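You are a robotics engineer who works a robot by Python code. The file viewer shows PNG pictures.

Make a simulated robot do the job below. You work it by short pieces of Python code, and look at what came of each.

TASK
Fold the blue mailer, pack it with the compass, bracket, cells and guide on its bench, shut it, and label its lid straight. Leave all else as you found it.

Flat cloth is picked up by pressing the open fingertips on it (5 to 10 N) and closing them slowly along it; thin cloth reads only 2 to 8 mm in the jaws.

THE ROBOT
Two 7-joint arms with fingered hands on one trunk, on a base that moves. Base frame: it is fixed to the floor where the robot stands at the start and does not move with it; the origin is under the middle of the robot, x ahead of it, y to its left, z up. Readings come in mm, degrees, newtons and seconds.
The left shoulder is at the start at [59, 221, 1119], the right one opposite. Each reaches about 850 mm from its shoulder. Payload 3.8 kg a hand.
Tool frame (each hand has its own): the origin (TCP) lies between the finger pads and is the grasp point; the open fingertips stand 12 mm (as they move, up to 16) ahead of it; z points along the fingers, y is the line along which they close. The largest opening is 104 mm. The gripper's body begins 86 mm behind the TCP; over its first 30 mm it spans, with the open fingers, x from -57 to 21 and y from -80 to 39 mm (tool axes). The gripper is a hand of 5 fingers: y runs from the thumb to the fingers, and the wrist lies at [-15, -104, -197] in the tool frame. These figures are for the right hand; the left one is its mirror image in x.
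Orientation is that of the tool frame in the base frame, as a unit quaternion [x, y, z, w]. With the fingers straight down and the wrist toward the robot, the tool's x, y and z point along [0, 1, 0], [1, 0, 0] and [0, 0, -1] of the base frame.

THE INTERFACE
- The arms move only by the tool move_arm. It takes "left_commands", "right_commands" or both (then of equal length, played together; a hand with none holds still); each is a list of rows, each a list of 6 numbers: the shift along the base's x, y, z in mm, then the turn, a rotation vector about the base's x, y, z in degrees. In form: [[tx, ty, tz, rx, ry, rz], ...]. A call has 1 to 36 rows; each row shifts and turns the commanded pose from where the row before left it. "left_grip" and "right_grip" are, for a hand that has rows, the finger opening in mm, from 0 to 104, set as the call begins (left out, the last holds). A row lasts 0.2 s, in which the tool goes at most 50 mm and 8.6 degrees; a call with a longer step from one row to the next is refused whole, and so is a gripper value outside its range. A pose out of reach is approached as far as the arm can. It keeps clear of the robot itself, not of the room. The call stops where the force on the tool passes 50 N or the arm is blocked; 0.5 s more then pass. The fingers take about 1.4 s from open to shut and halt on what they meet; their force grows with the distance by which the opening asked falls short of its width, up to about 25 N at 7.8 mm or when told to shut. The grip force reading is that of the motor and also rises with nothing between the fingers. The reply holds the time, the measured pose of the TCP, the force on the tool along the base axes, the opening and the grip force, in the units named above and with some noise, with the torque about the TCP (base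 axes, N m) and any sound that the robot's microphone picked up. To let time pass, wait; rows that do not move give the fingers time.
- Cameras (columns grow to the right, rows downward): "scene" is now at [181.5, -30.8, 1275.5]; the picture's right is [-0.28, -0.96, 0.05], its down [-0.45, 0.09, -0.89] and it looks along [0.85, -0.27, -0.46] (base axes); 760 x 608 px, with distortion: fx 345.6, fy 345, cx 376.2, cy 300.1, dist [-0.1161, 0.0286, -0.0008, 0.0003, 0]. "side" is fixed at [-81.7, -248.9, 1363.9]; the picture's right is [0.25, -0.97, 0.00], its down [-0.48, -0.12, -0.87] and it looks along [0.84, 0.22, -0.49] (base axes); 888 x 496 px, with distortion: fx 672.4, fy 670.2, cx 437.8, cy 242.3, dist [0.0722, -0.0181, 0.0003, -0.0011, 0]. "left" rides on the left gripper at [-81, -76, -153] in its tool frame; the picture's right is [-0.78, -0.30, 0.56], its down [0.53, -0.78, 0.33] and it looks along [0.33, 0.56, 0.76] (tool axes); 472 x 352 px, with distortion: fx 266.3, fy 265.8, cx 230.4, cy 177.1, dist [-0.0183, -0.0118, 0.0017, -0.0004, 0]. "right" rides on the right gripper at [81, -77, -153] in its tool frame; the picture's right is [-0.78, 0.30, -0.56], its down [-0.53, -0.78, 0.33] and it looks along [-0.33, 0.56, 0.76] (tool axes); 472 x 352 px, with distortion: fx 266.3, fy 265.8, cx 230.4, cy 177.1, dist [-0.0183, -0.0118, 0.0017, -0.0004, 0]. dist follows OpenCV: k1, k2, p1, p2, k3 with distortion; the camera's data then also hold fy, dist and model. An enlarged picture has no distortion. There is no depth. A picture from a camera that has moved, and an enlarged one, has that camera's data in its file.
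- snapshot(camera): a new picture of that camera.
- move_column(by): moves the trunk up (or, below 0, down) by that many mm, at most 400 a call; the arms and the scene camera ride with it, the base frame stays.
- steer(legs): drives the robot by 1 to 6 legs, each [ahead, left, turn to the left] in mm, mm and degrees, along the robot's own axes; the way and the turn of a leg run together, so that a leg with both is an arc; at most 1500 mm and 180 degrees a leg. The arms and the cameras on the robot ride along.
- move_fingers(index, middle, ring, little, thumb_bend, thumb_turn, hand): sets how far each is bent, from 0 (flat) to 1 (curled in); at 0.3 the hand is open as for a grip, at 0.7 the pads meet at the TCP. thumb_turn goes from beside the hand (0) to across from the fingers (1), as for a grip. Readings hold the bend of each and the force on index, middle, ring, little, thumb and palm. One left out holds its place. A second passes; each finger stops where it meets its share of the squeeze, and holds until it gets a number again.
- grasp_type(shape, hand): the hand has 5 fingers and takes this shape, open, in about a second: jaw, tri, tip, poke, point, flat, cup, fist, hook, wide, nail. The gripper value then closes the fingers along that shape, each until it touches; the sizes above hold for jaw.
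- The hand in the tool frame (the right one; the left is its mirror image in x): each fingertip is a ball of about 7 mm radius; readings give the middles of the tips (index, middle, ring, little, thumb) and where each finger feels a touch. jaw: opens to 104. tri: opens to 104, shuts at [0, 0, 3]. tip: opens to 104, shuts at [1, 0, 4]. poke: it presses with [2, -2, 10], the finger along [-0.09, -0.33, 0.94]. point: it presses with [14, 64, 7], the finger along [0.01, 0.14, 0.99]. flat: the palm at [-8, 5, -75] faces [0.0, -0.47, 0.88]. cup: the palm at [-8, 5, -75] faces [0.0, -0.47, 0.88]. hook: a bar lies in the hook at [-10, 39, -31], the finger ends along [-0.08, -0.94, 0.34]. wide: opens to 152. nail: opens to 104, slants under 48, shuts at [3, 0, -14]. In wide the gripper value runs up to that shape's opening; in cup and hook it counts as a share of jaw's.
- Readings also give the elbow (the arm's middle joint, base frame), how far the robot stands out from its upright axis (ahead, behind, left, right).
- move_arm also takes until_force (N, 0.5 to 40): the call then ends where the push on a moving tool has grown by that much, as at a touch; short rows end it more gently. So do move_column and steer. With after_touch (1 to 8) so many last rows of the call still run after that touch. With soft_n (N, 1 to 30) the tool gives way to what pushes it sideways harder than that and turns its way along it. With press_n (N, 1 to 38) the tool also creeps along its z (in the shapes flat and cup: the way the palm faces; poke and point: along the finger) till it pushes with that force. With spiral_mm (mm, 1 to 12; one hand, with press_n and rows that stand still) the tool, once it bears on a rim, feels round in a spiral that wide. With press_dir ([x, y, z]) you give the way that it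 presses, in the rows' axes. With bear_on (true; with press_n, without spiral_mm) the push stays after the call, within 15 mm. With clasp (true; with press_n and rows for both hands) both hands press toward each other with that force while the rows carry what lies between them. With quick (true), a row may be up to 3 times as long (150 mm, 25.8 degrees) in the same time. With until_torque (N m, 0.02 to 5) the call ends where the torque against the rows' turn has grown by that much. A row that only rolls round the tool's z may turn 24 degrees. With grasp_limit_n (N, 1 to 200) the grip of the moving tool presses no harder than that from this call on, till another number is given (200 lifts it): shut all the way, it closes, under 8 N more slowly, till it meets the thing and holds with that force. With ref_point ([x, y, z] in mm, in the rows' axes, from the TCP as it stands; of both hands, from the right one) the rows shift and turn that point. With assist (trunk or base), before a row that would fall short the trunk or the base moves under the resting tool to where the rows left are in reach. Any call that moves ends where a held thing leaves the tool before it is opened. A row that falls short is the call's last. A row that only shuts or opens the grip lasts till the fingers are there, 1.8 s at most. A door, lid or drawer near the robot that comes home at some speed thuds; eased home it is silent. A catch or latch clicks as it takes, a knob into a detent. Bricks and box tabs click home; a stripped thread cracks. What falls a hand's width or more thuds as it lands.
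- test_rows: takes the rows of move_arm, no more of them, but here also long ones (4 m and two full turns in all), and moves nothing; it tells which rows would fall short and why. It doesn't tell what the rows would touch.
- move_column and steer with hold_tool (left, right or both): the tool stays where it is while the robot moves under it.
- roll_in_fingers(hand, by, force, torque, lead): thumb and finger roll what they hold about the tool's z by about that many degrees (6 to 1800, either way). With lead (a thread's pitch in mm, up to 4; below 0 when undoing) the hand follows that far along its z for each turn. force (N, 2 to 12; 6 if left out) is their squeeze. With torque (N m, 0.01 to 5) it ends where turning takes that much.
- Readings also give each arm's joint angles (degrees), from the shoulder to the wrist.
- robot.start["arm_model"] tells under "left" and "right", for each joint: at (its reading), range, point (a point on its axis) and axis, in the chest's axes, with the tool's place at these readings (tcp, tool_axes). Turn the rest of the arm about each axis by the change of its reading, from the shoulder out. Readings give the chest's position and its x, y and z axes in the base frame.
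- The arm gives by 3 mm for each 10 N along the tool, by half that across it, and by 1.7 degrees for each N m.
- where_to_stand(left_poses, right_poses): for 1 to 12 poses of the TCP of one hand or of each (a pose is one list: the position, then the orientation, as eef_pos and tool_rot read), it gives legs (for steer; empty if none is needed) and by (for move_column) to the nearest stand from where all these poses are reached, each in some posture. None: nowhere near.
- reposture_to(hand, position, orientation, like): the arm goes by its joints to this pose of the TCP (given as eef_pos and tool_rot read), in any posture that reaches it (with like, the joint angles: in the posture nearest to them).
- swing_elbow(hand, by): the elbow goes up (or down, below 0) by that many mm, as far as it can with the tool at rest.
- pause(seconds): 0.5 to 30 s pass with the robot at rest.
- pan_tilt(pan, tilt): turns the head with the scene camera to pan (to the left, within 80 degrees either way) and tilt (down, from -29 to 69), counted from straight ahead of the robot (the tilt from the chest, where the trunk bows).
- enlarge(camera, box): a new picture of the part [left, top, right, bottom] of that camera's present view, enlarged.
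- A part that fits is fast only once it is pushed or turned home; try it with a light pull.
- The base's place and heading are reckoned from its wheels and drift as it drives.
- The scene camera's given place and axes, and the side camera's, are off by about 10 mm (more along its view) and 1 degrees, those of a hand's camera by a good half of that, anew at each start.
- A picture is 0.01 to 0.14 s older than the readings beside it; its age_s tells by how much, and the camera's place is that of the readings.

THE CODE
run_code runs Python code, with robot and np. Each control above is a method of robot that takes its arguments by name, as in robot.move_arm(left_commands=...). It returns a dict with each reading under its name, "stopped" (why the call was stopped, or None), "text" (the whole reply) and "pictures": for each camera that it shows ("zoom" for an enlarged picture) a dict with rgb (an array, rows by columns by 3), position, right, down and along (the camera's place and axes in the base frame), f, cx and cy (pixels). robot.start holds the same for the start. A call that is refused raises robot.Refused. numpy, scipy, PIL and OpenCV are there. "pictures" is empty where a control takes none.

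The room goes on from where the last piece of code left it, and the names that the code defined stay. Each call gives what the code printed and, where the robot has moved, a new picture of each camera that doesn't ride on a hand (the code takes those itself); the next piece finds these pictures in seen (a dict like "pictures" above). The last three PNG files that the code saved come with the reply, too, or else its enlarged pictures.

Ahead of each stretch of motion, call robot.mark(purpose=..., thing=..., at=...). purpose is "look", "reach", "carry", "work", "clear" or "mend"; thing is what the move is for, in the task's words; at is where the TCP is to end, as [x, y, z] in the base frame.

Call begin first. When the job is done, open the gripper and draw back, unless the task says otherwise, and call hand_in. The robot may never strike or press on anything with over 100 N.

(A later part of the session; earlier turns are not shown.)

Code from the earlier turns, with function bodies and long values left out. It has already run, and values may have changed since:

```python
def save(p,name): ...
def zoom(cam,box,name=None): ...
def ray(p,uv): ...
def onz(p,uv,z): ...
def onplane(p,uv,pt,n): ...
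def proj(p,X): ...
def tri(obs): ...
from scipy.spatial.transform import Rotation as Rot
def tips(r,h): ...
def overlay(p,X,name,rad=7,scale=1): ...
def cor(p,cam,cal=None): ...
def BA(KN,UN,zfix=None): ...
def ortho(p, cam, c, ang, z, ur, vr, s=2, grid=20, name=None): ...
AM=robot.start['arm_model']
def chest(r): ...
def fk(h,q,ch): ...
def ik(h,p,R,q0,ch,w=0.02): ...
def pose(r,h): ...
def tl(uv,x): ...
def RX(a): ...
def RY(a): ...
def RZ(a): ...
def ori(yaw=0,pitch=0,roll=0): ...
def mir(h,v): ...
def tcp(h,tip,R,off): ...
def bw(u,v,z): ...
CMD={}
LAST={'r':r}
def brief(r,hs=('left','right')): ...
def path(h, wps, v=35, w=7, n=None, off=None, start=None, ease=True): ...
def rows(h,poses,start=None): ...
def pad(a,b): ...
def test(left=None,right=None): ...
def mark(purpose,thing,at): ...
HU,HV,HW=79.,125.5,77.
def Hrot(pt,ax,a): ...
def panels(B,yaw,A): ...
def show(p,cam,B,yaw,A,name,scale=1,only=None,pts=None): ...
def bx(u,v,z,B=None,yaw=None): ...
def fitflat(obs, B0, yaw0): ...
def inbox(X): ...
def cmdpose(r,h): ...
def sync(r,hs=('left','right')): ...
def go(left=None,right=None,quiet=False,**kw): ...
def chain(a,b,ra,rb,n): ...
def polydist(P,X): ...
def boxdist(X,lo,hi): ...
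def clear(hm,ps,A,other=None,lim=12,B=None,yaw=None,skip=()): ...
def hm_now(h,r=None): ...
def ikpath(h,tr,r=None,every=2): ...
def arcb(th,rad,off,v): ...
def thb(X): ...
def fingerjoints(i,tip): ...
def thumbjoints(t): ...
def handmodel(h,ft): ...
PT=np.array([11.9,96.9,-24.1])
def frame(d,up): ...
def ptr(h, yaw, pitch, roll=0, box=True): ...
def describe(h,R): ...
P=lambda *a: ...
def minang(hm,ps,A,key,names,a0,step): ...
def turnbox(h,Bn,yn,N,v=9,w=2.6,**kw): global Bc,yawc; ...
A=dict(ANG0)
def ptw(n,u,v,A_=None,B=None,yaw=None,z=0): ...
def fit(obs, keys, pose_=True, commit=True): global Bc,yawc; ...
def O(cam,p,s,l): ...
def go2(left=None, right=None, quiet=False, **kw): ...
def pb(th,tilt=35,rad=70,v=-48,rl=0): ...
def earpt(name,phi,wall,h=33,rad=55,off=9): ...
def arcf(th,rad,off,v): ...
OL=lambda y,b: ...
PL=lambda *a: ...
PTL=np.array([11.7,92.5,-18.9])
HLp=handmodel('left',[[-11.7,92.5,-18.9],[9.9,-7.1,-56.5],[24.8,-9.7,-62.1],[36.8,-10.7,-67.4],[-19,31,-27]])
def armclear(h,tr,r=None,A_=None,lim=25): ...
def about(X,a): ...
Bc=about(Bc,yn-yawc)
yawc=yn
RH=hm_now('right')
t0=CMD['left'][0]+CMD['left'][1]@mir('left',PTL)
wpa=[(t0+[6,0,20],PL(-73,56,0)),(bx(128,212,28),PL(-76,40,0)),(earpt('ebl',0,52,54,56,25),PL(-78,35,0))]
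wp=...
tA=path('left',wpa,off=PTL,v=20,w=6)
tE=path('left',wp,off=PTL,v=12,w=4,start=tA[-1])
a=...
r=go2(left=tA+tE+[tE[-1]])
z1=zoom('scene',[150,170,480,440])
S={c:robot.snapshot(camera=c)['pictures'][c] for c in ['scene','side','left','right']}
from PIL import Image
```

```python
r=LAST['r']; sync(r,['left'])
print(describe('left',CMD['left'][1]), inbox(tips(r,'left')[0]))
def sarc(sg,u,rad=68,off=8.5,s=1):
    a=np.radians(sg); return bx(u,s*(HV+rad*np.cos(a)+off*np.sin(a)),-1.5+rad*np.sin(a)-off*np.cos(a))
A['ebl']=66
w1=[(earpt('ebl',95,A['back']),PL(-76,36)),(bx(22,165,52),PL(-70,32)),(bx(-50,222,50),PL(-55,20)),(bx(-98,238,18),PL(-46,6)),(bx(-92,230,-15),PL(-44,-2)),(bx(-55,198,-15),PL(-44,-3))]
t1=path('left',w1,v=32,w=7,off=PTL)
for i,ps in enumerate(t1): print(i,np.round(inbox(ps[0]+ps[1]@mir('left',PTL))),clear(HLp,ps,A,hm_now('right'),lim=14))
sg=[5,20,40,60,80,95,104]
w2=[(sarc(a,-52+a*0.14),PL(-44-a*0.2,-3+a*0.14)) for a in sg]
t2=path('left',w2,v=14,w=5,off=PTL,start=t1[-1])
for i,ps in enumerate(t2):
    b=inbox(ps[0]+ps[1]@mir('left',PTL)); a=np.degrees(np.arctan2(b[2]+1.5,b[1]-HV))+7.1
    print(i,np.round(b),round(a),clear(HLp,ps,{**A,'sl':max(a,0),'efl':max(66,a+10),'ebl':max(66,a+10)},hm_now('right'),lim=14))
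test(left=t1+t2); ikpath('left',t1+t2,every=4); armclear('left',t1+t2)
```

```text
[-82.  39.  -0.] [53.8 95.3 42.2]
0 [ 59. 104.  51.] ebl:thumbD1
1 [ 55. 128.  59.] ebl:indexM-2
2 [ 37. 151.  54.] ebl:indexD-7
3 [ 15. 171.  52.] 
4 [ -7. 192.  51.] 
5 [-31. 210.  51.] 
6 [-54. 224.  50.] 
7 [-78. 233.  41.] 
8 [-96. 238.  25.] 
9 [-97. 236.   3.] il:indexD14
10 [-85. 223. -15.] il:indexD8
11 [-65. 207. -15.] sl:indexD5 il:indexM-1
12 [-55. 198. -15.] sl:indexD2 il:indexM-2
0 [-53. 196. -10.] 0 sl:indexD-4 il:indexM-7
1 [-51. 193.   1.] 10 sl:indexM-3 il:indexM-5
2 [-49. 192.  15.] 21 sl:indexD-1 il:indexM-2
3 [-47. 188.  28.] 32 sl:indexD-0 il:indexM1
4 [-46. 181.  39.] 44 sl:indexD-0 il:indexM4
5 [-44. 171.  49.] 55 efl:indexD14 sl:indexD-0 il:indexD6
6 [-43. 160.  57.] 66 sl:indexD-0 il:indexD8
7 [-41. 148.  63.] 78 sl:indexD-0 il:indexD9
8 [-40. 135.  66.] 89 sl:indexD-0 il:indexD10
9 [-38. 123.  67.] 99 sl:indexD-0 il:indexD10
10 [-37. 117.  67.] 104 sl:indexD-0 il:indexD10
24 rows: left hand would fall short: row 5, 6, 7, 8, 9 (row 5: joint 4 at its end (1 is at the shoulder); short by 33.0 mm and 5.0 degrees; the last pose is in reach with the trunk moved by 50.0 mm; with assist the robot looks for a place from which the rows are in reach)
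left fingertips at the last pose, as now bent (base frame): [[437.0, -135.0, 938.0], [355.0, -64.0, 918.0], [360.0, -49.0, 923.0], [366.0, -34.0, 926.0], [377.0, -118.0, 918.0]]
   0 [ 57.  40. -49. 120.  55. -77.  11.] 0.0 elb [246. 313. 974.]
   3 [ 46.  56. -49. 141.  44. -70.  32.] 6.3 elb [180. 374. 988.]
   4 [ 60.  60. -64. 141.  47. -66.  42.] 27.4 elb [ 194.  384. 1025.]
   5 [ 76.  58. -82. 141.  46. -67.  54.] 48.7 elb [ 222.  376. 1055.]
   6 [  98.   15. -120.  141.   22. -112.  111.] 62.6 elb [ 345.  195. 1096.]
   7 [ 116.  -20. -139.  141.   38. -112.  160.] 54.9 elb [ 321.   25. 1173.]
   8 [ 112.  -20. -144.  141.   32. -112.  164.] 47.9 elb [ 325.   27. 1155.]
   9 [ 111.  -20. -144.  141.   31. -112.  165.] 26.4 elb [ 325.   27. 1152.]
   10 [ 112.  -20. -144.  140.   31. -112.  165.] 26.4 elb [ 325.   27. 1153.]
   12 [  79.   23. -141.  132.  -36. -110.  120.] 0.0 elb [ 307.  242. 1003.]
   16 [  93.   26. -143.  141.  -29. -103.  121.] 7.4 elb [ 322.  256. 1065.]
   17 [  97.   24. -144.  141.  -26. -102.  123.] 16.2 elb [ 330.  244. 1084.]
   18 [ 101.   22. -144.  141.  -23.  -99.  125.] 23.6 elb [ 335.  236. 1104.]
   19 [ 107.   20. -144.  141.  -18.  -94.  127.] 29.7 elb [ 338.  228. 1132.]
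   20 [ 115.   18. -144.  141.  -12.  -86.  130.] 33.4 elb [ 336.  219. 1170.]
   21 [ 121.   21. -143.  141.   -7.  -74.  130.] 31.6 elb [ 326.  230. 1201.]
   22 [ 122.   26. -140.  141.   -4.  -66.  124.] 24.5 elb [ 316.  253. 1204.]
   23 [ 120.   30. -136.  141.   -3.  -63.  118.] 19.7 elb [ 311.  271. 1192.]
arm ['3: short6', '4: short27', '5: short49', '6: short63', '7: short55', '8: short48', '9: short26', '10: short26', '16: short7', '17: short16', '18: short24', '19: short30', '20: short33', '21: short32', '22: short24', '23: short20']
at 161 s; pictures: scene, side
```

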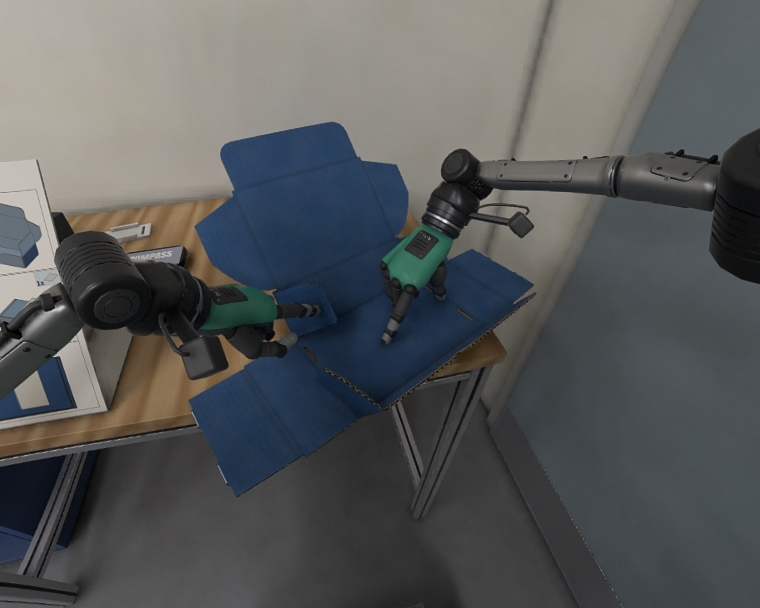

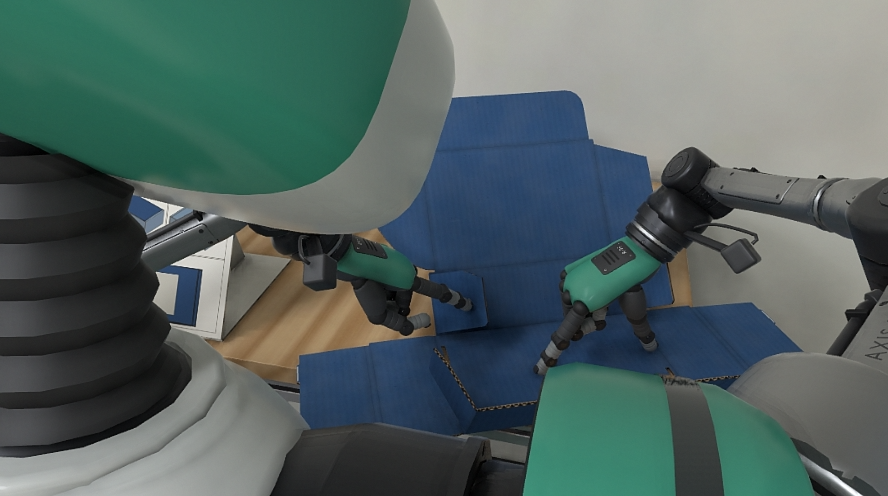

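```python
w1=[(earpt('ebl',100,A['back']),PL(-82,37)),(bx(0,150,56),PL(-84,32)),(bx(-60,215,46),PL(-90,18)),(bx(-96,246,16),PL(-92,4)),(bx(-90,242,-17),PL(-90,-4)),(bx(-55,204,-15),PL(-88,-6))]
t1=path('left',w1,v=32,w=7,off=PTL)
for i,ps in enumerate(t1): print(i,np.round(inbox(ps[0]+ps[1]@mir('left',PTL))),clear(HLp,ps,{**A,'ebl':max(66,118-i*20)},hm_now('right'),lim=14))
sg=[7,20,40,60,80,95,104]
w2=[(sarc(a,-52+a*0.2,rad=72-a*.04),PL(-88,-6+a*0.16)) for a in sg]
t2=path('left',w2,v=14,w=5,off=PTL,start=t1[-1])
for i,ps in enumerate(t2):
    b=inbox(ps[0]+ps[1]@mir('left',PTL)); a=np.degrees(np.arctan2(b[2]+1.5,b[1]-HV))+7.1
    print(i,np.round(b),round(a),clear(HLp,ps,{**A,'sl':max(a,0),'efl':max(66,a+10),'ebl':max(66,a+10)},hm_now('right'),lim=14))
test(left=t1+t2); ikpath('left',t1+t2,every=4); armclear('left',t1+t2)
```

```text
0 [ 59. 104.  51.] ebl:indexD-2
1 [ 52. 124.  59.] ebl:indexD1
2 [ 25. 137.  58.] ebl:indexD-3
3 [ -1. 151.  56.] 
4 [-23. 170.  54.] efl:indexD9
5 [-41. 193.  51.] 
6 [-60. 215.  46.] il:thumb13
7 [-81. 233.  36.] 
8 [-95. 245.  21.] 
9 [-94. 245.  -4.] il:indexM9
10 [-80. 233. -17.] il:indexP1
11 [-64. 214. -16.] sl:indexD10 il:indexP-1
12 [-55. 204. -15.] sl:indexD5 il:indexP-2
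0 [-53. 201. -10.] 1 sl:indexD0 il:indexP-6
1 [-50. 198.  -0.] 8 sl:indexD-1 il:indexM-2
2 [-48. 196.  12.] 18 sl:indexD0 il:indexD0
3 [-46. 192.  24.] 28 sl:indexD0 il:indexD2
4 [-44. 186.  35.] 38 sl:indexD0 il:indexD4
5 [-42. 178.  45.] 49 sl:indexD0 il:indexD6
6 [-40. 169.  54.] 59 efl:indexD13 sl:indexD0 il:indexD7
7 [-38. 158.  60.] 69 sl:indexD0 il:indexD8
8 [-36. 146.  65.] 80 sl:indexD0 il:indexD9
9 [-34. 134.  67.] 90 sl:indexD0 il:indexD9
10 [-32. 123.  67.] 99 sl:indexD-0 il:indexD10
11 [-31. 117.  66.] 104 sl:indexD-0 il:indexD10
25 rows: left hand would fall short: row 6, 7, 8 (row 6: joint 4 at its end (1 is at the shoulder); short by 8.0 mm and 1.0 degrees; another posture of the arm reaches the last pose; with assist the robot looks for a place from which the rows are in reach)
left fingertips at the last pose, as now bent (base frame): [[444.0, -135.0, 938.0], [397.0, -38.0, 917.0], [407.0, -26.0, 921.0], [419.0, -14.0, 924.0], [396.0, -96.0, 917.0]]
   0 [ 58.  40. -49. 118.  57. -76.   8.] 0.0 elb [247. 313. 976.]
   4 [ 38.  62. -42. 141.  57. -56.  10.] 0.4 elb [150. 392. 997.]
   5 [ 39.  74. -48. 141.  67. -39.   2.] 8.3 elb [ 125.  417. 1041.]
   6 [ 42.  84. -59. 141.  79. -20. -14.] 12.0 elb [ 100.  430. 1080.]
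   7 [ 33.  89. -62. 141. 124.  -6. -67.] 11.1 elb [  83.  434. 1096.]
   8 [-36.  73.  -1. 141. 120. -10. -80.] 2.2 elb [  16.  422. 1039.]
   12 [-16.  45. -19. 123. 120. -22. -94.] 0.0 elb [-11. 342. 916.]
   16 [  2.  65. -35. 132. 115.  -5. -73.] 0.0 elb [ 62. 401. 982.]
   20 [  2.  49. -22. 137.  59. -32. -19.] 0.0 elb [ 56. 356. 919.]
   24 [ 14.  39. -28. 135.  49. -48. -10.] 0.0 elb [102. 317. 889.]
arm ['5: short8', '6: short12', '7: short11', '8: short2']
at 161 s; pictures: scene, side
```

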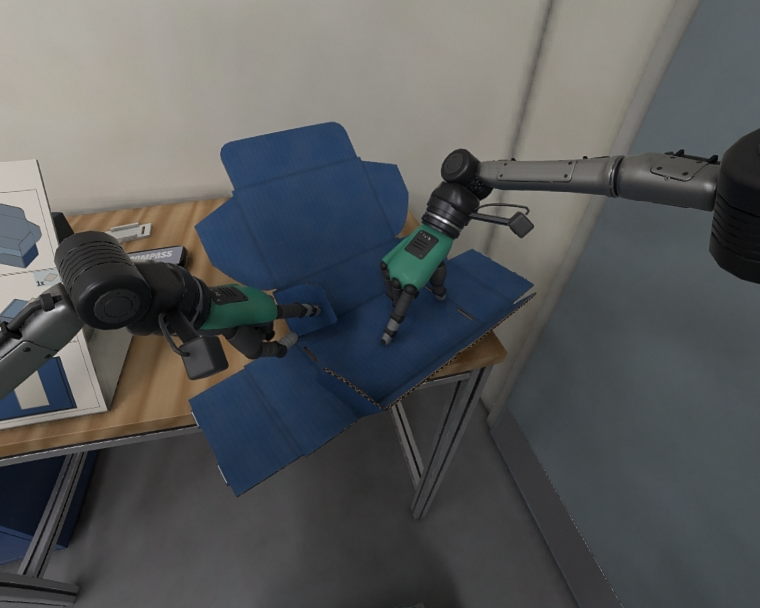

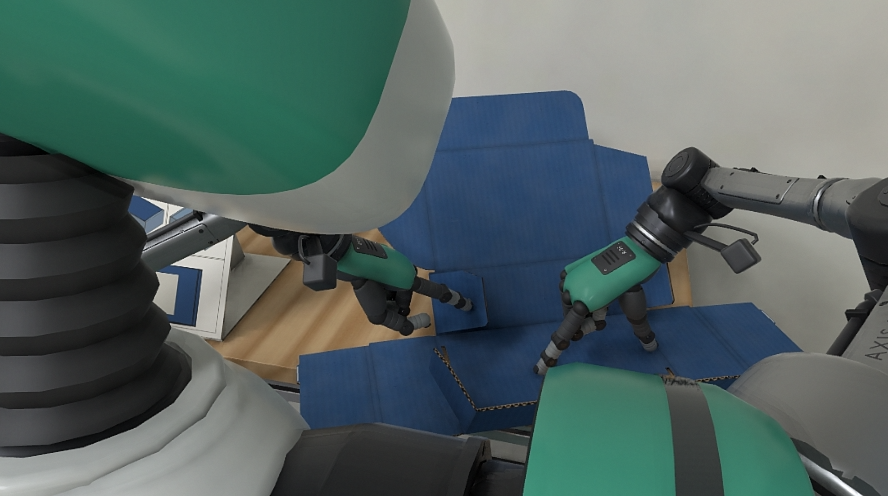

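```python
w1=[(earpt('ebl',100,A['back']),PL(-82,37)),(bx(12,155,56),PL(-84,33)),(bx(-12,245,42),PL(-86,18)),(bx(-26,302,12),PL(-86,4)),(bx(-30,292,-17),PL(-86,-4)),(bx(-36,208,-15),PL(-86,-7))]
t1=path('left',w1,v=32,w=7,off=PTL)
for i,ps in enumerate(t1): print(i,np.round(inbox(ps[0]+ps[1]@mir('left',PTL))),clear(HLp,ps,{**A,'ebl':max(66,118-i*20)},hm_now('right'),lim=14))
sg=[9,20,40,60,80,95,104]
w2=[(sarc(a,-35+a*0.1,rad=76-a*.08),PL(-86,-7+a*0.16)) for a in sg]
t2=path('left',w2,v=14,w=5,off=PTL,start=t1[-1])
for i,ps in enumerate(t2):
    b=inbox(ps[0]+ps[1]@mir('left',PTL)); a=np.degrees(np.arctan2(b[2]+1.5,b[1]-HV))+7.1
    print(i,np.round(b),round(a),clear(HLp,ps,{**A,'sl':max(a,0),'efl':max(66,a+10),'ebl':max(66,a+10)},hm_now('right'),lim=14))
test(left=t1+t2); ikpath('left',t1+t2,every=4); armclear('left',t1+t2)
```

```text
0 [ 59. 104.  52.] ebl:indexD-2
1 [ 52. 126.  59.] ebl:indexD3
2 [ 27. 143.  57.] ebl:indexD-2
3 [  6. 164.  55.] 
4 [ -3. 192.  51.] 
5 [ -8. 221.  47.] 
6 [-13. 250.  41.] 
7 [-20. 278.  31.] 
8 [-26. 300.  17.] 
9 [-27. 299.  -6.] il:indexD7
10 [-33. 277. -17.] il:indexD5
11 [-35. 247. -16.] il:indexM0
12 [-36. 221. -16.] il:indexP-1
13 [-36. 208. -15.] sl:indexD6 il:indexP-1
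0 [-35. 205. -10.] 1 sl:indexD2 il:indexP-4
1 [-34. 202.   0.] 9 sl:indexD1 il:indexM-1
2 [-33. 199.  13.] 18 sl:indexD1 il:indexD1
3 [-32. 195.  25.] 28 sl:indexD1 il:indexD2
4 [-31. 188.  36.] 38 sl:indexD1 il:indexD4
5 [-30. 180.  46.] 48 sl:indexD0 il:indexD5
6 [-29. 170.  55.] 59 efl:indexD12 sl:indexD0 il:indexD6
7 [-28. 159.  61.] 69 efl:indexD14 sl:indexD0 il:indexD7
8 [-27. 147.  65.] 79 sl:indexD0 il:indexD8
9 [-26. 134.  67.] 90 sl:indexD0 il:indexD9
10 [-25. 123.  67.] 99 sl:indexD-0 il:indexD10
11 [-25. 117.  66.] 104 sl:indexD-0 il:indexD10
26 rows: every row is in reach
left fingertips at the last pose, as now bent (base frame): [[450.0, -132.0, 938.0], [400.0, -37.0, 915.0], [409.0, -25.0, 919.0], [420.0, -12.0, 922.0], [401.0, -95.0, 916.0]]
   0 [ 58.  40. -49. 118.  57. -76.   8.] 0.0 elb [247. 313. 976.]
   4 [ 35.  70. -39. 140.  62. -48.   6.] 0.0 elb [ 129.  410. 1024.]
   5 [ 32.  83. -43. 141.  69. -29.   0.] 2.5 elb [  97.  431. 1080.]
   6 [ 30.  94. -50. 141.  82. -10. -16.] 2.6 elb [  76.  436. 1124.]
   8 [ 111.  105. -144.  136.  161.  -14. -113.] 1.9 elb [   2.  429. 1085.]
   9 [ 110.  102. -144.  135.  161.  -13. -112.] 20.4 elb [  20.  432. 1090.]
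   10 [ 110.   94. -144.  136.  161.   -7. -108.] 33.7 elb [  58.  435. 1097.]
   12 [  90.   65. -140.  121.   79.   41.  -24.] 0.0 elb [ 192.  399. 1074.]
   16 [  94.   67. -138.  128.   89.   33.  -30.] 0.0 elb [ 186.  404. 1087.]
   20 [ 108.   67. -139.  136.  119.   22.  -51.] 0.0 elb [ 189.  405. 1119.]
   24 [ 123.   51. -143.  135.  147.   26.  -59.] 0.0 elb [ 248.  358. 1178.]
   25 [ 124.   49. -143.  135.  149.   26.  -59.] 0.0 elb [ 254.  351. 1184.]
arm ['5: short2', '6: short3', '8: short2', '9: short20', '10: short34']
at 161 s; pictures: scene, side
```

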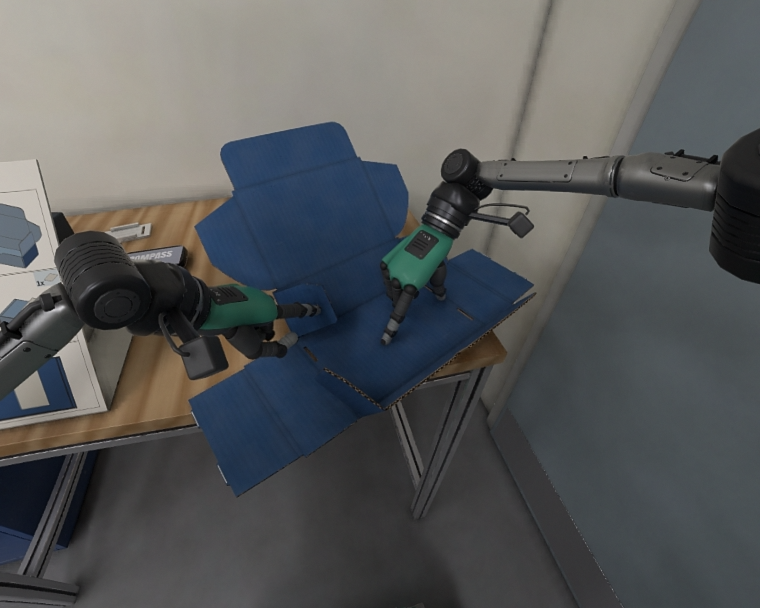

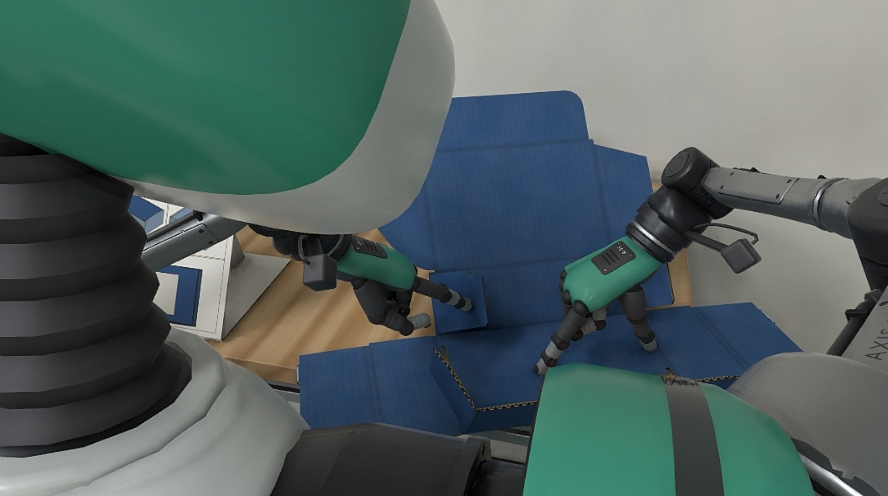

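```python
z=zoom('scene',[160,300,400,510]); A2={**A,'ebl':125}
show(z,'scene',Bc,yawc,A2,'a.png')
z2=zoom('side',[280,290,500,450]); show(z2,'side',Bc,yawc,A2,'b.png')
```

```text
at 161 s; pictures: a.png, b.png
```

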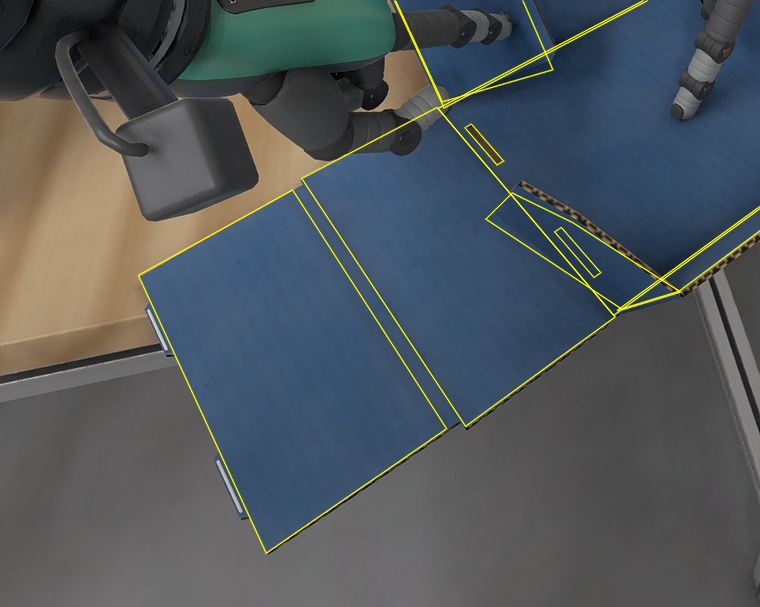

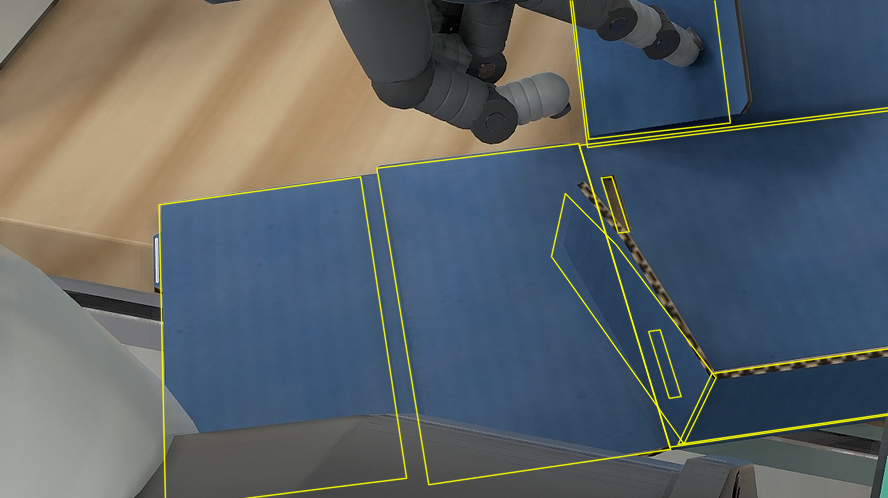

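```python
w1=[(earpt('ebl',100,A['back']),PL(-83,37)),(bx(12,155,56),PL(-87,33)),(bx(-10,245,42),PL(-90,18)),(bx(-24,304,12),PL(-90,4)),(bx(-30,296,-20),PL(-88,-4)),(bx(-36,208,-17),PL(-87,-7))]
t1=path('left',w1,v=30,w=7,off=PTL)
w2=[(sarc(a,-35+a*0.1,rad=76-a*.08),PL(-87,-7+a*0.16)) for a in sg]
t2=path('left',w2,v=14,w=5,off=PTL,start=t1[-1])
test(left=t1+t2)
mark('reach','blue mailer',t1[-1][0]); r=go2(left=t1)
if not r['stopped']:
    mark('work','blue mailer',t2[-1][0]); r=go2(left=t2)
print(inbox(tips(r,'left')[0]),r['left_joint angles'],r['left_touch'])
S={c:robot.snapshot(camera=c)['pictures'][c] for c in ['left','right']}
Image.fromarray(np.hstack([S['left']['rgb'],S['right']['rgb']])).resize((1416,528)).save('hands.png')
```

```text
27 rows: every row is in reach
left fingertips at the last pose, as now bent (base frame): [[450.0, -132.0, 938.0], [401.0, -36.0, 915.0], [411.0, -24.0, 919.0], [423.0, -12.0, 922.0], [401.0, -94.0, 916.0]]
t 164.7 stopped: None
  left [375.4, -11.2, 767.4] F [0.1, -0.2, -0.4] M [0.01, -0.04, 0.02] gap 44.5 gf 0.1 ff [0.1, 0.1, 0.1, 0.0, 0.0, 0.0] elb [-42. 269. 876.]
  right [539.7, -269.4, 866.4] F [-0.3, -1.4, 11.2] M [0.24, 0.19, 0.06] gap 122.6 gf 5.6 ff [8.2, 0.0, 0.0, 0.1, 3.3, 0.1] elb [ 307. -451. 1164.]
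  extra {'right_still pressing with': 13, 'right_touch': [[6.6, 67.2, 4.5], None, None, None, [1.0, -71.0, 3.7]], "left joints allow a turn about the tool's z of": [270.0, -60.0]}
left off by [-2.3 -0.9  3.4]
t 167.5 stopped: None
  left [410.0, -69.3, 872.9] F [-5.6, -0.2, 4.3] M [-0.32, -0.47, -0.38] gap 45.3 gf 4.9 ff [10.3, 0.0, 0.1, 0.1, 0.0, 0.1] elb [ 76. 266. 856.]
  right [539.9, -269.3, 866.2] F [0.4, -1.1, 12.7] M [0.32, 0.23, 0.06] gap 122.8 gf 6.3 ff [9.2, 0.1, 0.1, 0.0, 3.4, 0.0] elb [ 306. -453. 1163.]
  extra {'left_touch': [[-9.5, 99.4, -17.7], None, None, None, None], 'right_still pressing with': 13, 'right_touch': [[7.1, 66.7, 4.7], None, None, None, [1.0, -70.7, 2.7]], "left joints allow a turn about the tool's z of": [290.0, -50.0]}
[-25.9 120.4  71.7] [7.4, 27.5, -19.9, 134.5, 49.8, -55.3, -21.2] [[-9.5, 99.4, -17.7], None, None, None, None]
at 168 s; pictures: scene, side, hands.png
```

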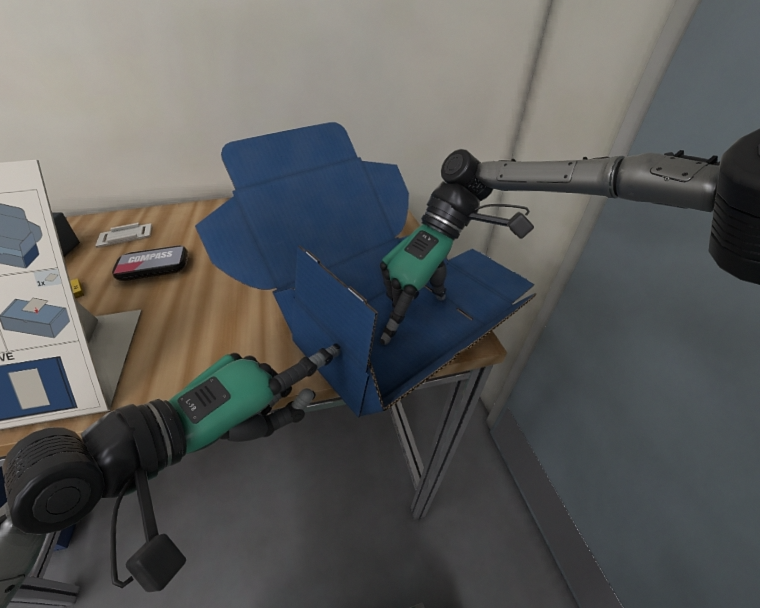

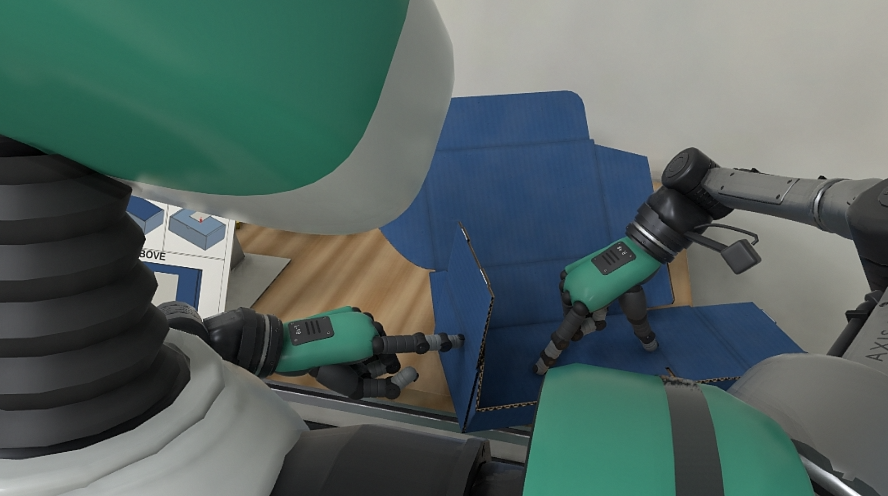

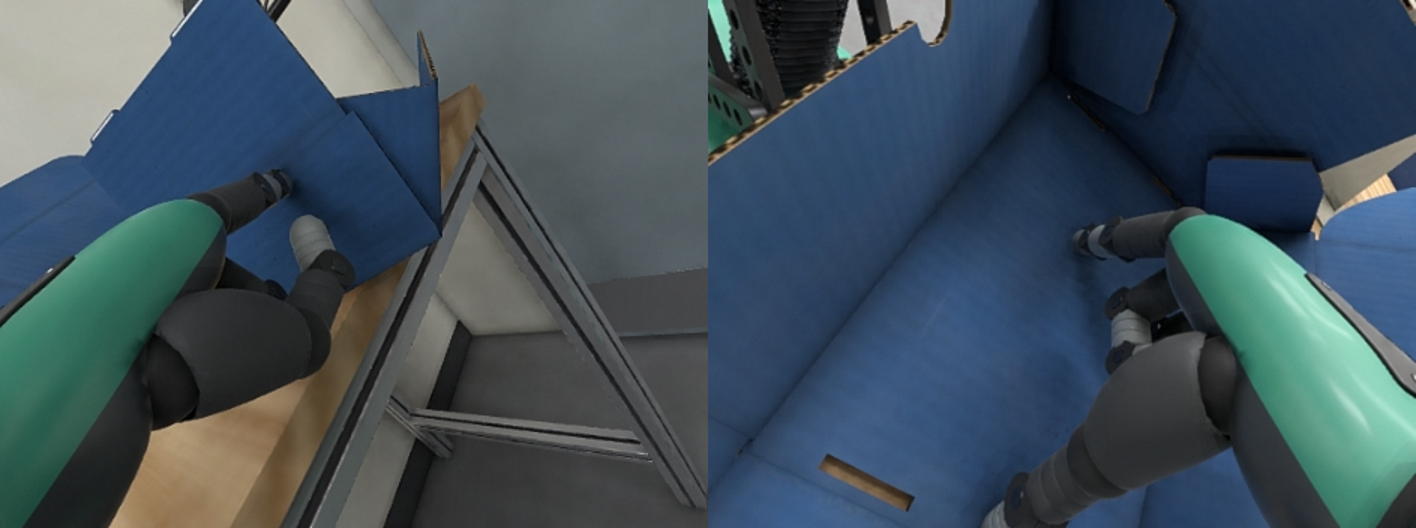

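```python
A.update(sl=101,efl=110,ebl=110)
z=zoom('left',[130,70,250,160],'a.png')
z2=zoom('side',[380,290,530,400],'b.png')
z3=zoom('right',[220,0,472,190]); show(z3,'right',Bc,yawc,A,'c.png',pts=tips(r,'left')[0])
print(r['text'])
```

```text
clock: 167.5
left_eef_pos: [410.0, -69.3, 872.9]
left_tool_rot: [0.928, 0.271, 0.08, 0.242]
left_ft_force: [-5.6, -0.2, 4.3]
left_moment: [-0.32, -0.47, -0.38]
left_finger_gap: 45.3
left_grasp_force: 4.9
left_shape: fingers
left_bend: [0.03, 1.0, 1.0, 1.0, 1.0, 0.82]
left_finger forces: [10.3, 0.0, 0.1, 0.1, 0.0, 0.1]
left_fingertips: [[-8.1, 91.5, -19.7], [8.5, -6.6, -57.1], [24.3, -9.5, -62.5], [40.3, -10.8, -66.5], [-23.1, 35.9, -34.8]]
left_touch: [[-9.5, 99.4, -17.7], -, -, -, -]
left_joint angles: [7.4, 27.5, -19.9, 134.5, 49.8, -55.3, -21.2]
left_elbow: [75.7, 266.5, 856.2]
right_eef_pos: [539.9, -269.3, 866.2]
right_tool_rot: [-0.252, 0.968, 0.004, 0.004]
right_ft_force: [0.4, -1.1, 12.7]
right_still pressing with: 13
right_moment: [0.32, 0.23, 0.06]
right_finger_gap: 122.8
right_grasp_force: 6.3
right_shape: fingers
right_bend: [0.24, 1.0, 1.0, 1.0, 0.15, 0.96]
right_finger forces: [9.2, 0.1, 0.1, 0.0, 3.4, 0.0]
right_fingertips: [[6.9, 67.4, -1.1], [-9.9, -7.1, -56.5], [-24.4, -10.5, -61.8], [-36.8, -10.7, -67.4], [1.4, -71.6, -2.3]]
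right_touch: [[7.1, 66.7, 4.7], -, -, -, [1.0, -70.7, 2.7]]
right_joint angles: [-66.7, 144.0, 54.3, 66.2, 150.5, -77.7, -107.4]
right_elbow: [306.4, -452.7, 1163.1]
left joints allow a turn about the tool's z of: [290.0, -50.0]
trunk travel left (down, up): [-201.0, 255.0]
robot x, y, heading: [-0.1, -80.7, 0.3]
stands out: [652.0, 316.0, 415.0, 449.0]
chest position: [18.7, -77.2, 1128.5]
chest axes: [[0.9858, 0.0013, -0.168], [-0.0013, 1.0, -0.0002], [0.168, 0.0005, 0.9858]]
head pan, tilt: [-13.9, 32.9]
at 168 s; pictures: a.png, b.png, c.png
```

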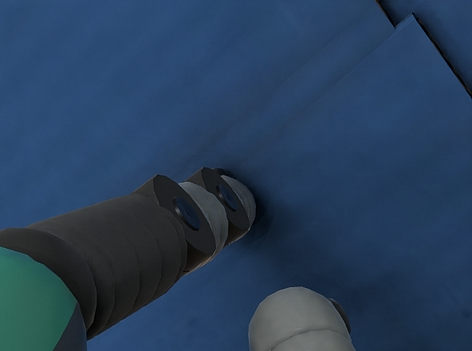

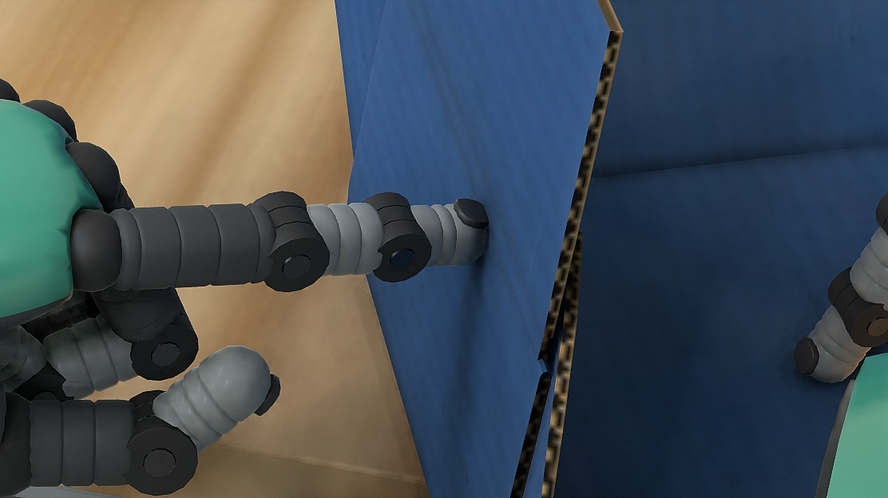

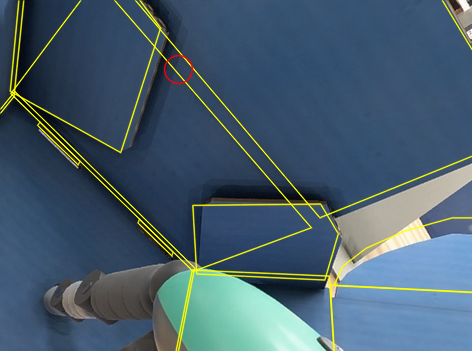

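```python
JAWT=lambda g:[[6+0*g,7+g/2,3.5+4*np.sin(np.pi*g/104)],[-11,7+g/2,4+4*np.sin(np.pi*g/104)],[-27.5,8+g/2,4*np.sin(np.pi*g/104)],[-42.5,10+g*.45,-12-7*g/104+3*np.sin(np.pi*g/104)],[0,-8-g/2,2.5+4*np.sin(np.pi*g/104)]]
def HJ(h,g): return handmodel(h,[mir(h,t) for t in JAWT(g)])
def fw(th,h,v,off=0):  # point on front wall mid-plane; off>0 inward
    a=np.radians(th); return bx(-HU-h*np.cos(a)+off*np.sin(a),v,-1.5+h*np.sin(a)+off*np.cos(a))
sync(r,['left']); CMD['left']=pose(r,'left')
Ar={**A,'sl':50,'efl':70,'ebl':68}
w=[(sarc(85,-32),PL(-87,8)),(sarc(65,-45),PL(-88,6)),(sarc(46,-66),PL(-90,5)),(bx(-100,186,48),PL(-92,6)),(bx(-122,150,75),PL(-88,12))]
t1=path('left',w,v=22,w=6,off=PTL)
for i,ps in enumerate(t1): print(i,np.round(inbox(ps[0]+ps[1]@mir('left',PTL))),clear(HLp,ps,Ar,hm_now('right'),lim=14))
print(inbox(t1[-1][0]),clear(HJ('left',104),t1[-1],Ar,hm_now('right'),lim=30))
Rg=ori(yawc,-30)
t2=path('left',[(bx(-150,120,85),ori(yawc-45,-32)),(fw(60,105,58),Rg),(fw(60,52,55),Rg)],v=30,w=8,start=t1[-1])
for i,ps in enumerate(t2): print(i,np.round(inbox(ps[0])),clear(HJ('left',max(48,104-15*i)),ps,Ar,hm_now('right'),lim=20))
test(left=t1+t2); ikpath('left',t1+t2,every=3)
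```

```text
0 [-30. 127.  69.] efl:indexM2 sl:thumbD5 il:indexP-11
1 [-33. 143.  65.] efl:indexD-5 sl:indexM8 il:indexP-10
2 [-42. 159.  58.] efl:indexD4 sl:indexD-2 il:indexM-10
3 [-54. 170.  48.] sl:indexD-6 il:indexD0
4 [-68. 180.  42.] sl:indexD6 il:indexD11
5 [-87. 186.  44.] sl:indexD10
6 [-103.  183.   51.] 
7 [-112.  169.   62.] 
8 [-119.  157.   70.] 
9 [-122.  150.   75.] il:littleP11
[-118.8  225.1   16.6] sl:ringD-1 il:littleD0
0 [-123.  215.   24.] sl:ringD-1 il:littleD-9
1 [-130.  196.   39.] front:indexD18 efl:middleD17 sl:ringD12 il:littleM5
2 [-138.  173.   56.] front:indexD7 efl:middleD5
3 [-144.  150.   72.] front:middleD10 efl:ringD8
4 [-149.  131.   82.] front:middleD18 efl:ringD17
5 [-150.  117.   85.] 
6 [-151.  105.   87.] 
7 [-150.   95.   87.] 
8 [-149.   85.   88.] 
9 [-146.   76.   89.] 
10 [-140.   65.   89.] 
11 [-122.   56.   78.] 
12 [-111.   55.   55.] 
13 [-105.   55.   44.] 
24 rows: left hand would fall short: row 7, 8, 9, 10, 11, 12, 13, 14, 15, 16, 17, 18, 19, 20, 21 (row 7: joint 4 at its end (1 is at the shoulder); short by 4.0 mm and 0.0 degrees; no clear posture reaches the last pose from here; it does with the base -71.0 mm ahead and -71.0 to the left; it does with the tool turned by [-7.0, 13.0, 0.0] degrees about the base axes; with assist the robot looks for a place from which the rows are in reach)
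left fingertips at the last pose, as now bent (base frame): [[467.0, -201.0, 965.0], [365.0, -232.0, 948.0], [355.0, -221.0, 953.0], [344.0, -208.0, 955.0], [423.0, -239.0, 950.0]]
   0 [  5.  28. -19. 136.  50. -54. -22.] 0.0 elb [ 64. 275. 859.]
   3 [-10.  35. -12. 138.  62. -43. -35.] 0.0 elb [  4. 307. 884.]
   5 [-16.  39. -10. 141.  68. -40. -40.] 2.1 elb [-17. 324. 902.]
   6 [-14.  43. -13. 141.  70. -38. -39.] 9.8 elb [ -4. 337. 910.]
   7 [ -5.  47. -20. 141.  66. -37. -28.] 18.5 elb [ 33. 351. 916.]
   8 [  9.  53. -32. 141.  60. -36. -13.] 25.5 elb [ 82. 369. 934.]
   9 [ 25.  59. -46. 141.  54. -33.   1.] 28.9 elb [123. 382. 964.]
   10 [ 37.  59. -57. 141.  44. -32.  15.] 34.0 elb [150. 381. 976.]
   11 [ 48.  51. -66. 141.  30. -43.  34.] 43.7 elb [193. 353. 967.]
   12 [ 70.  28. -86. 141.  10. -82.  66.] 45.8 elb [295. 257. 991.]
   13 [ 86.  17. -99. 141.   6. -98.  87.] 26.1 elb [ 336.  201. 1048.]
   14 [  90.   12. -100.  141.    7. -105.   95.] 7.0 elb [ 344.  178. 1066.]
   15 [  92.    6. -100.  137.   11. -112.  101.] 0.0 elb [ 348.  145. 1079.]
   18 [ 123.  -19. -105.  115.   56. -112.  138.] 0.0 elb [ 305.   23. 1222.]
   19 [ 124.  -20. -104.  110.   61. -112.  139.] 4.9 elb [ 303.   18. 1222.]
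   20 [ 123.  -20. -104.  104.   65. -112.  139.] 11.0 elb [ 304.   18. 1219.]
   21 [ 119.  -20. -105.  100.   63. -112.  138.] 11.3 elb [ 310.   18. 1204.]
   22 [ 115.  -20. -108.   98.   59. -112.  138.] 9.8 elb [ 316.   18. 1183.]
   23 [ 113.  -20. -109.   97.   57. -112.  137.] 8.9 elb [ 318.   18. 1172.]
at 168 s; pictures: scene, side
```

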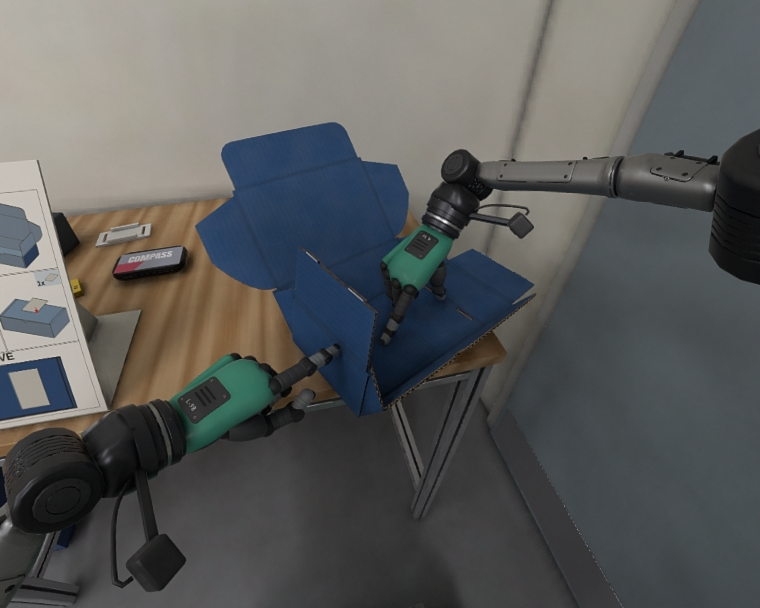

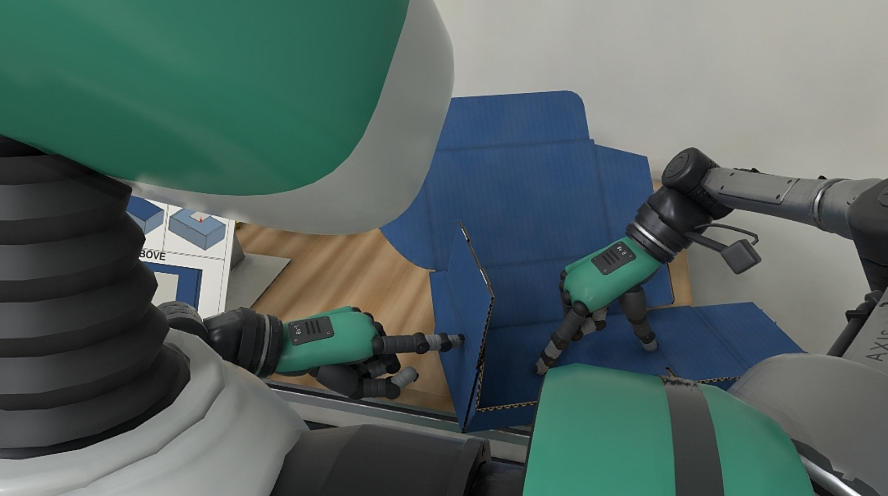

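```python
def Q(ps): return [float(x) for x in np.r_[ps[0],Rot.from_matrix(ps[1]).as_quat()]]
def at(h,pt,R,off): return (tcp(h,pt,R,off),R)
FLT=[[11,93,-21],[-10,106,-19],[-32,96,-20],[-52,74,-33],[42,-5,-62]]
HF=handmodel('right',FLT)
PN_=np.array([0,-0.47,0.88]); PN_/=np.linalg.norm(PN_)
Lp=[(fw(60,52,55),ori(yawc,-30)),(fw(90,52,55),ori(yawc,0)),(bx(-5,215,65),ori(yawc-90,-45)),(bx(-5,122,42),ori(yawc-90,0))]
Rp=[at('right',earpt('efr',0,60,h=28),P(35,15),PT),at('right',earpt('efr',115,60,h=28),P(50,20),PT),at('right',sarc(0,-45,s=-1),P(15,-5),PT),at('right',sarc(100,-40,s=-1),P(30,5),PT),
    (bx(-30,-110,15),ori(yawc-15,-30))]
print(robot.where_to_stand(left_poses=[Q(p) for p in Lp],right_poses=[Q(p) for p in Rp])['text'])
ch=chest(r)
seeds={'left':[[69,7,-34,89,19,-104,35],[60,30,-50,110,50,-80,10],[90,10,-80,110,20,-90,70],[100,20,-100,100,30,-90,100]],'right':[[50,118,-27,137,95,-55,38],[60,30,50,110,-50,-80,-10],[20,60,20,100,-60,-50,0],[20,60,-20,100,60,-50,0]]}
def best(h,ps,ch):
    lo,hi=np.array(AM[h]['range']).T; out=[]
    for s in seeds[h]:
        q,ep,er=ik(h,ps[0],ps[1],s,ch); out.append((ep+er-0.02*min((q-lo).min(),(hi-q).min()),q,ep))
    o=min(out,key=lambda t:t[0]); return np.round(o[1]),round(o[2],1),np.round(fk(h,o[1],ch)[2][3])
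for d in ([-90,-60],[-110,-40],[-70,-90]):
    print(d); c2=(ch[0]+np.r_[d,0],ch[1])
    for p in Lp: print(' L',*best('left',p,c2))
    for p in Rp: print(' R',*best('right',p,c2))
```

```text
legs: [[0.0, -75.0, 0.0]]
by: 0.0
[-90, -60]
 L [ 106.   -9. -110.   95.   42. -112.  126.] 0.0 [ 252.   13. 1141.]
 L [  96.    4.  -88.   89.   50. -104.  105.] 0.0 [ 260.   78. 1102.]
 L [ 19.  21.   1. 111.  89. -66. -53.] 0.0 [ 42. 187. 857.]
 L [ 83.  34. -71.  93.  83. -63. -11.] 0.0 [ 216.  226. 1056.]
 R [ 72.  74. -83.  74. -24.  50.  86.] 0.0 [  69. -630. 1074.]
 R [ 55.  49. -33.  66. 110. -75. -75.] 0.0 [ 131. -569.  998.]
 R [ 24.  51. -24.  72. -30.  35.  78.] 0.0 [  44. -576.  940.]
 R [ 78.  72. -89.  86. -10.  33.  82.] 0.0 [  79. -627. 1078.]
 R [ 23.  25. -10. 110.  20. -51.  10.] 0.0 [  60. -476.  870.]
[-110, -40]
 L [  99.  -10. -105.   87.   34. -112.  119.] 0.0 [ 230.   24. 1112.]
 L [  96.   -0.  -88.   81.   50. -101.  102.] 0.0 [ 239.   73. 1103.]
 L [ 24.  21.  -4. 107.  88. -63. -53.] 0.0 [ 42. 208. 864.]
 L [ 83.  29. -70.  85.  82. -64. -13.] 0.0 [ 208.  220. 1053.]
 R [ 39.  55. -21.  64. 116. -68. -80.] 0.0 [  59. -573.  984.]
 R [ 61.  45. -34.  54. 108. -80. -80.] 0.0 [ 134. -533. 1006.]
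 R [ 30.  47. -23.  63. -36.  41.  80.] 0.0 [  47. -543.  937.]
 R [ 80.  69. -91.  77.  -9.  38.  81.] 0.0 [  75. -599. 1077.]
 R [ 29.  36. -17. 105.  24. -45.  18.] 0.0 [  56. -501.  903.]
[-70, -90]
 L [ 111.   -6. -113.  104.   48. -112.  133.] 0.0 [ 272.   -1. 1167.]
 L [  96.   11.  -88.   99.   51. -105.  108.] 0.0 [ 279.   81. 1103.]
 L [ 15.  19.   8. 114.  90. -73. -54.] 0.0 [ 44. 151. 851.]
 L [ 82.  42. -72. 100.  85. -62. -11.] 0.0 [ 216.  228. 1061.]
 R [ 20.  46.   4.  84.  99. -70. -68.] 0.0 [  54. -599.  928.]
 R [ 50.  53. -33.  77. 110. -70. -70.] 0.0 [ 131. -610.  993.]
 R [ 19.  53. -25.  81. -25.  28.  74.] 0.0 [  44. -615.  944.]
 R [ 20.  40.  -0.  94.  96. -57. -58.] 0.0 [  58. -575.  907.]
 R [ 21.  23. -12. 115.  14. -53.  14.] 0.0 [  70. -495.  861.]
at 168 s; pictures: scene, side
```

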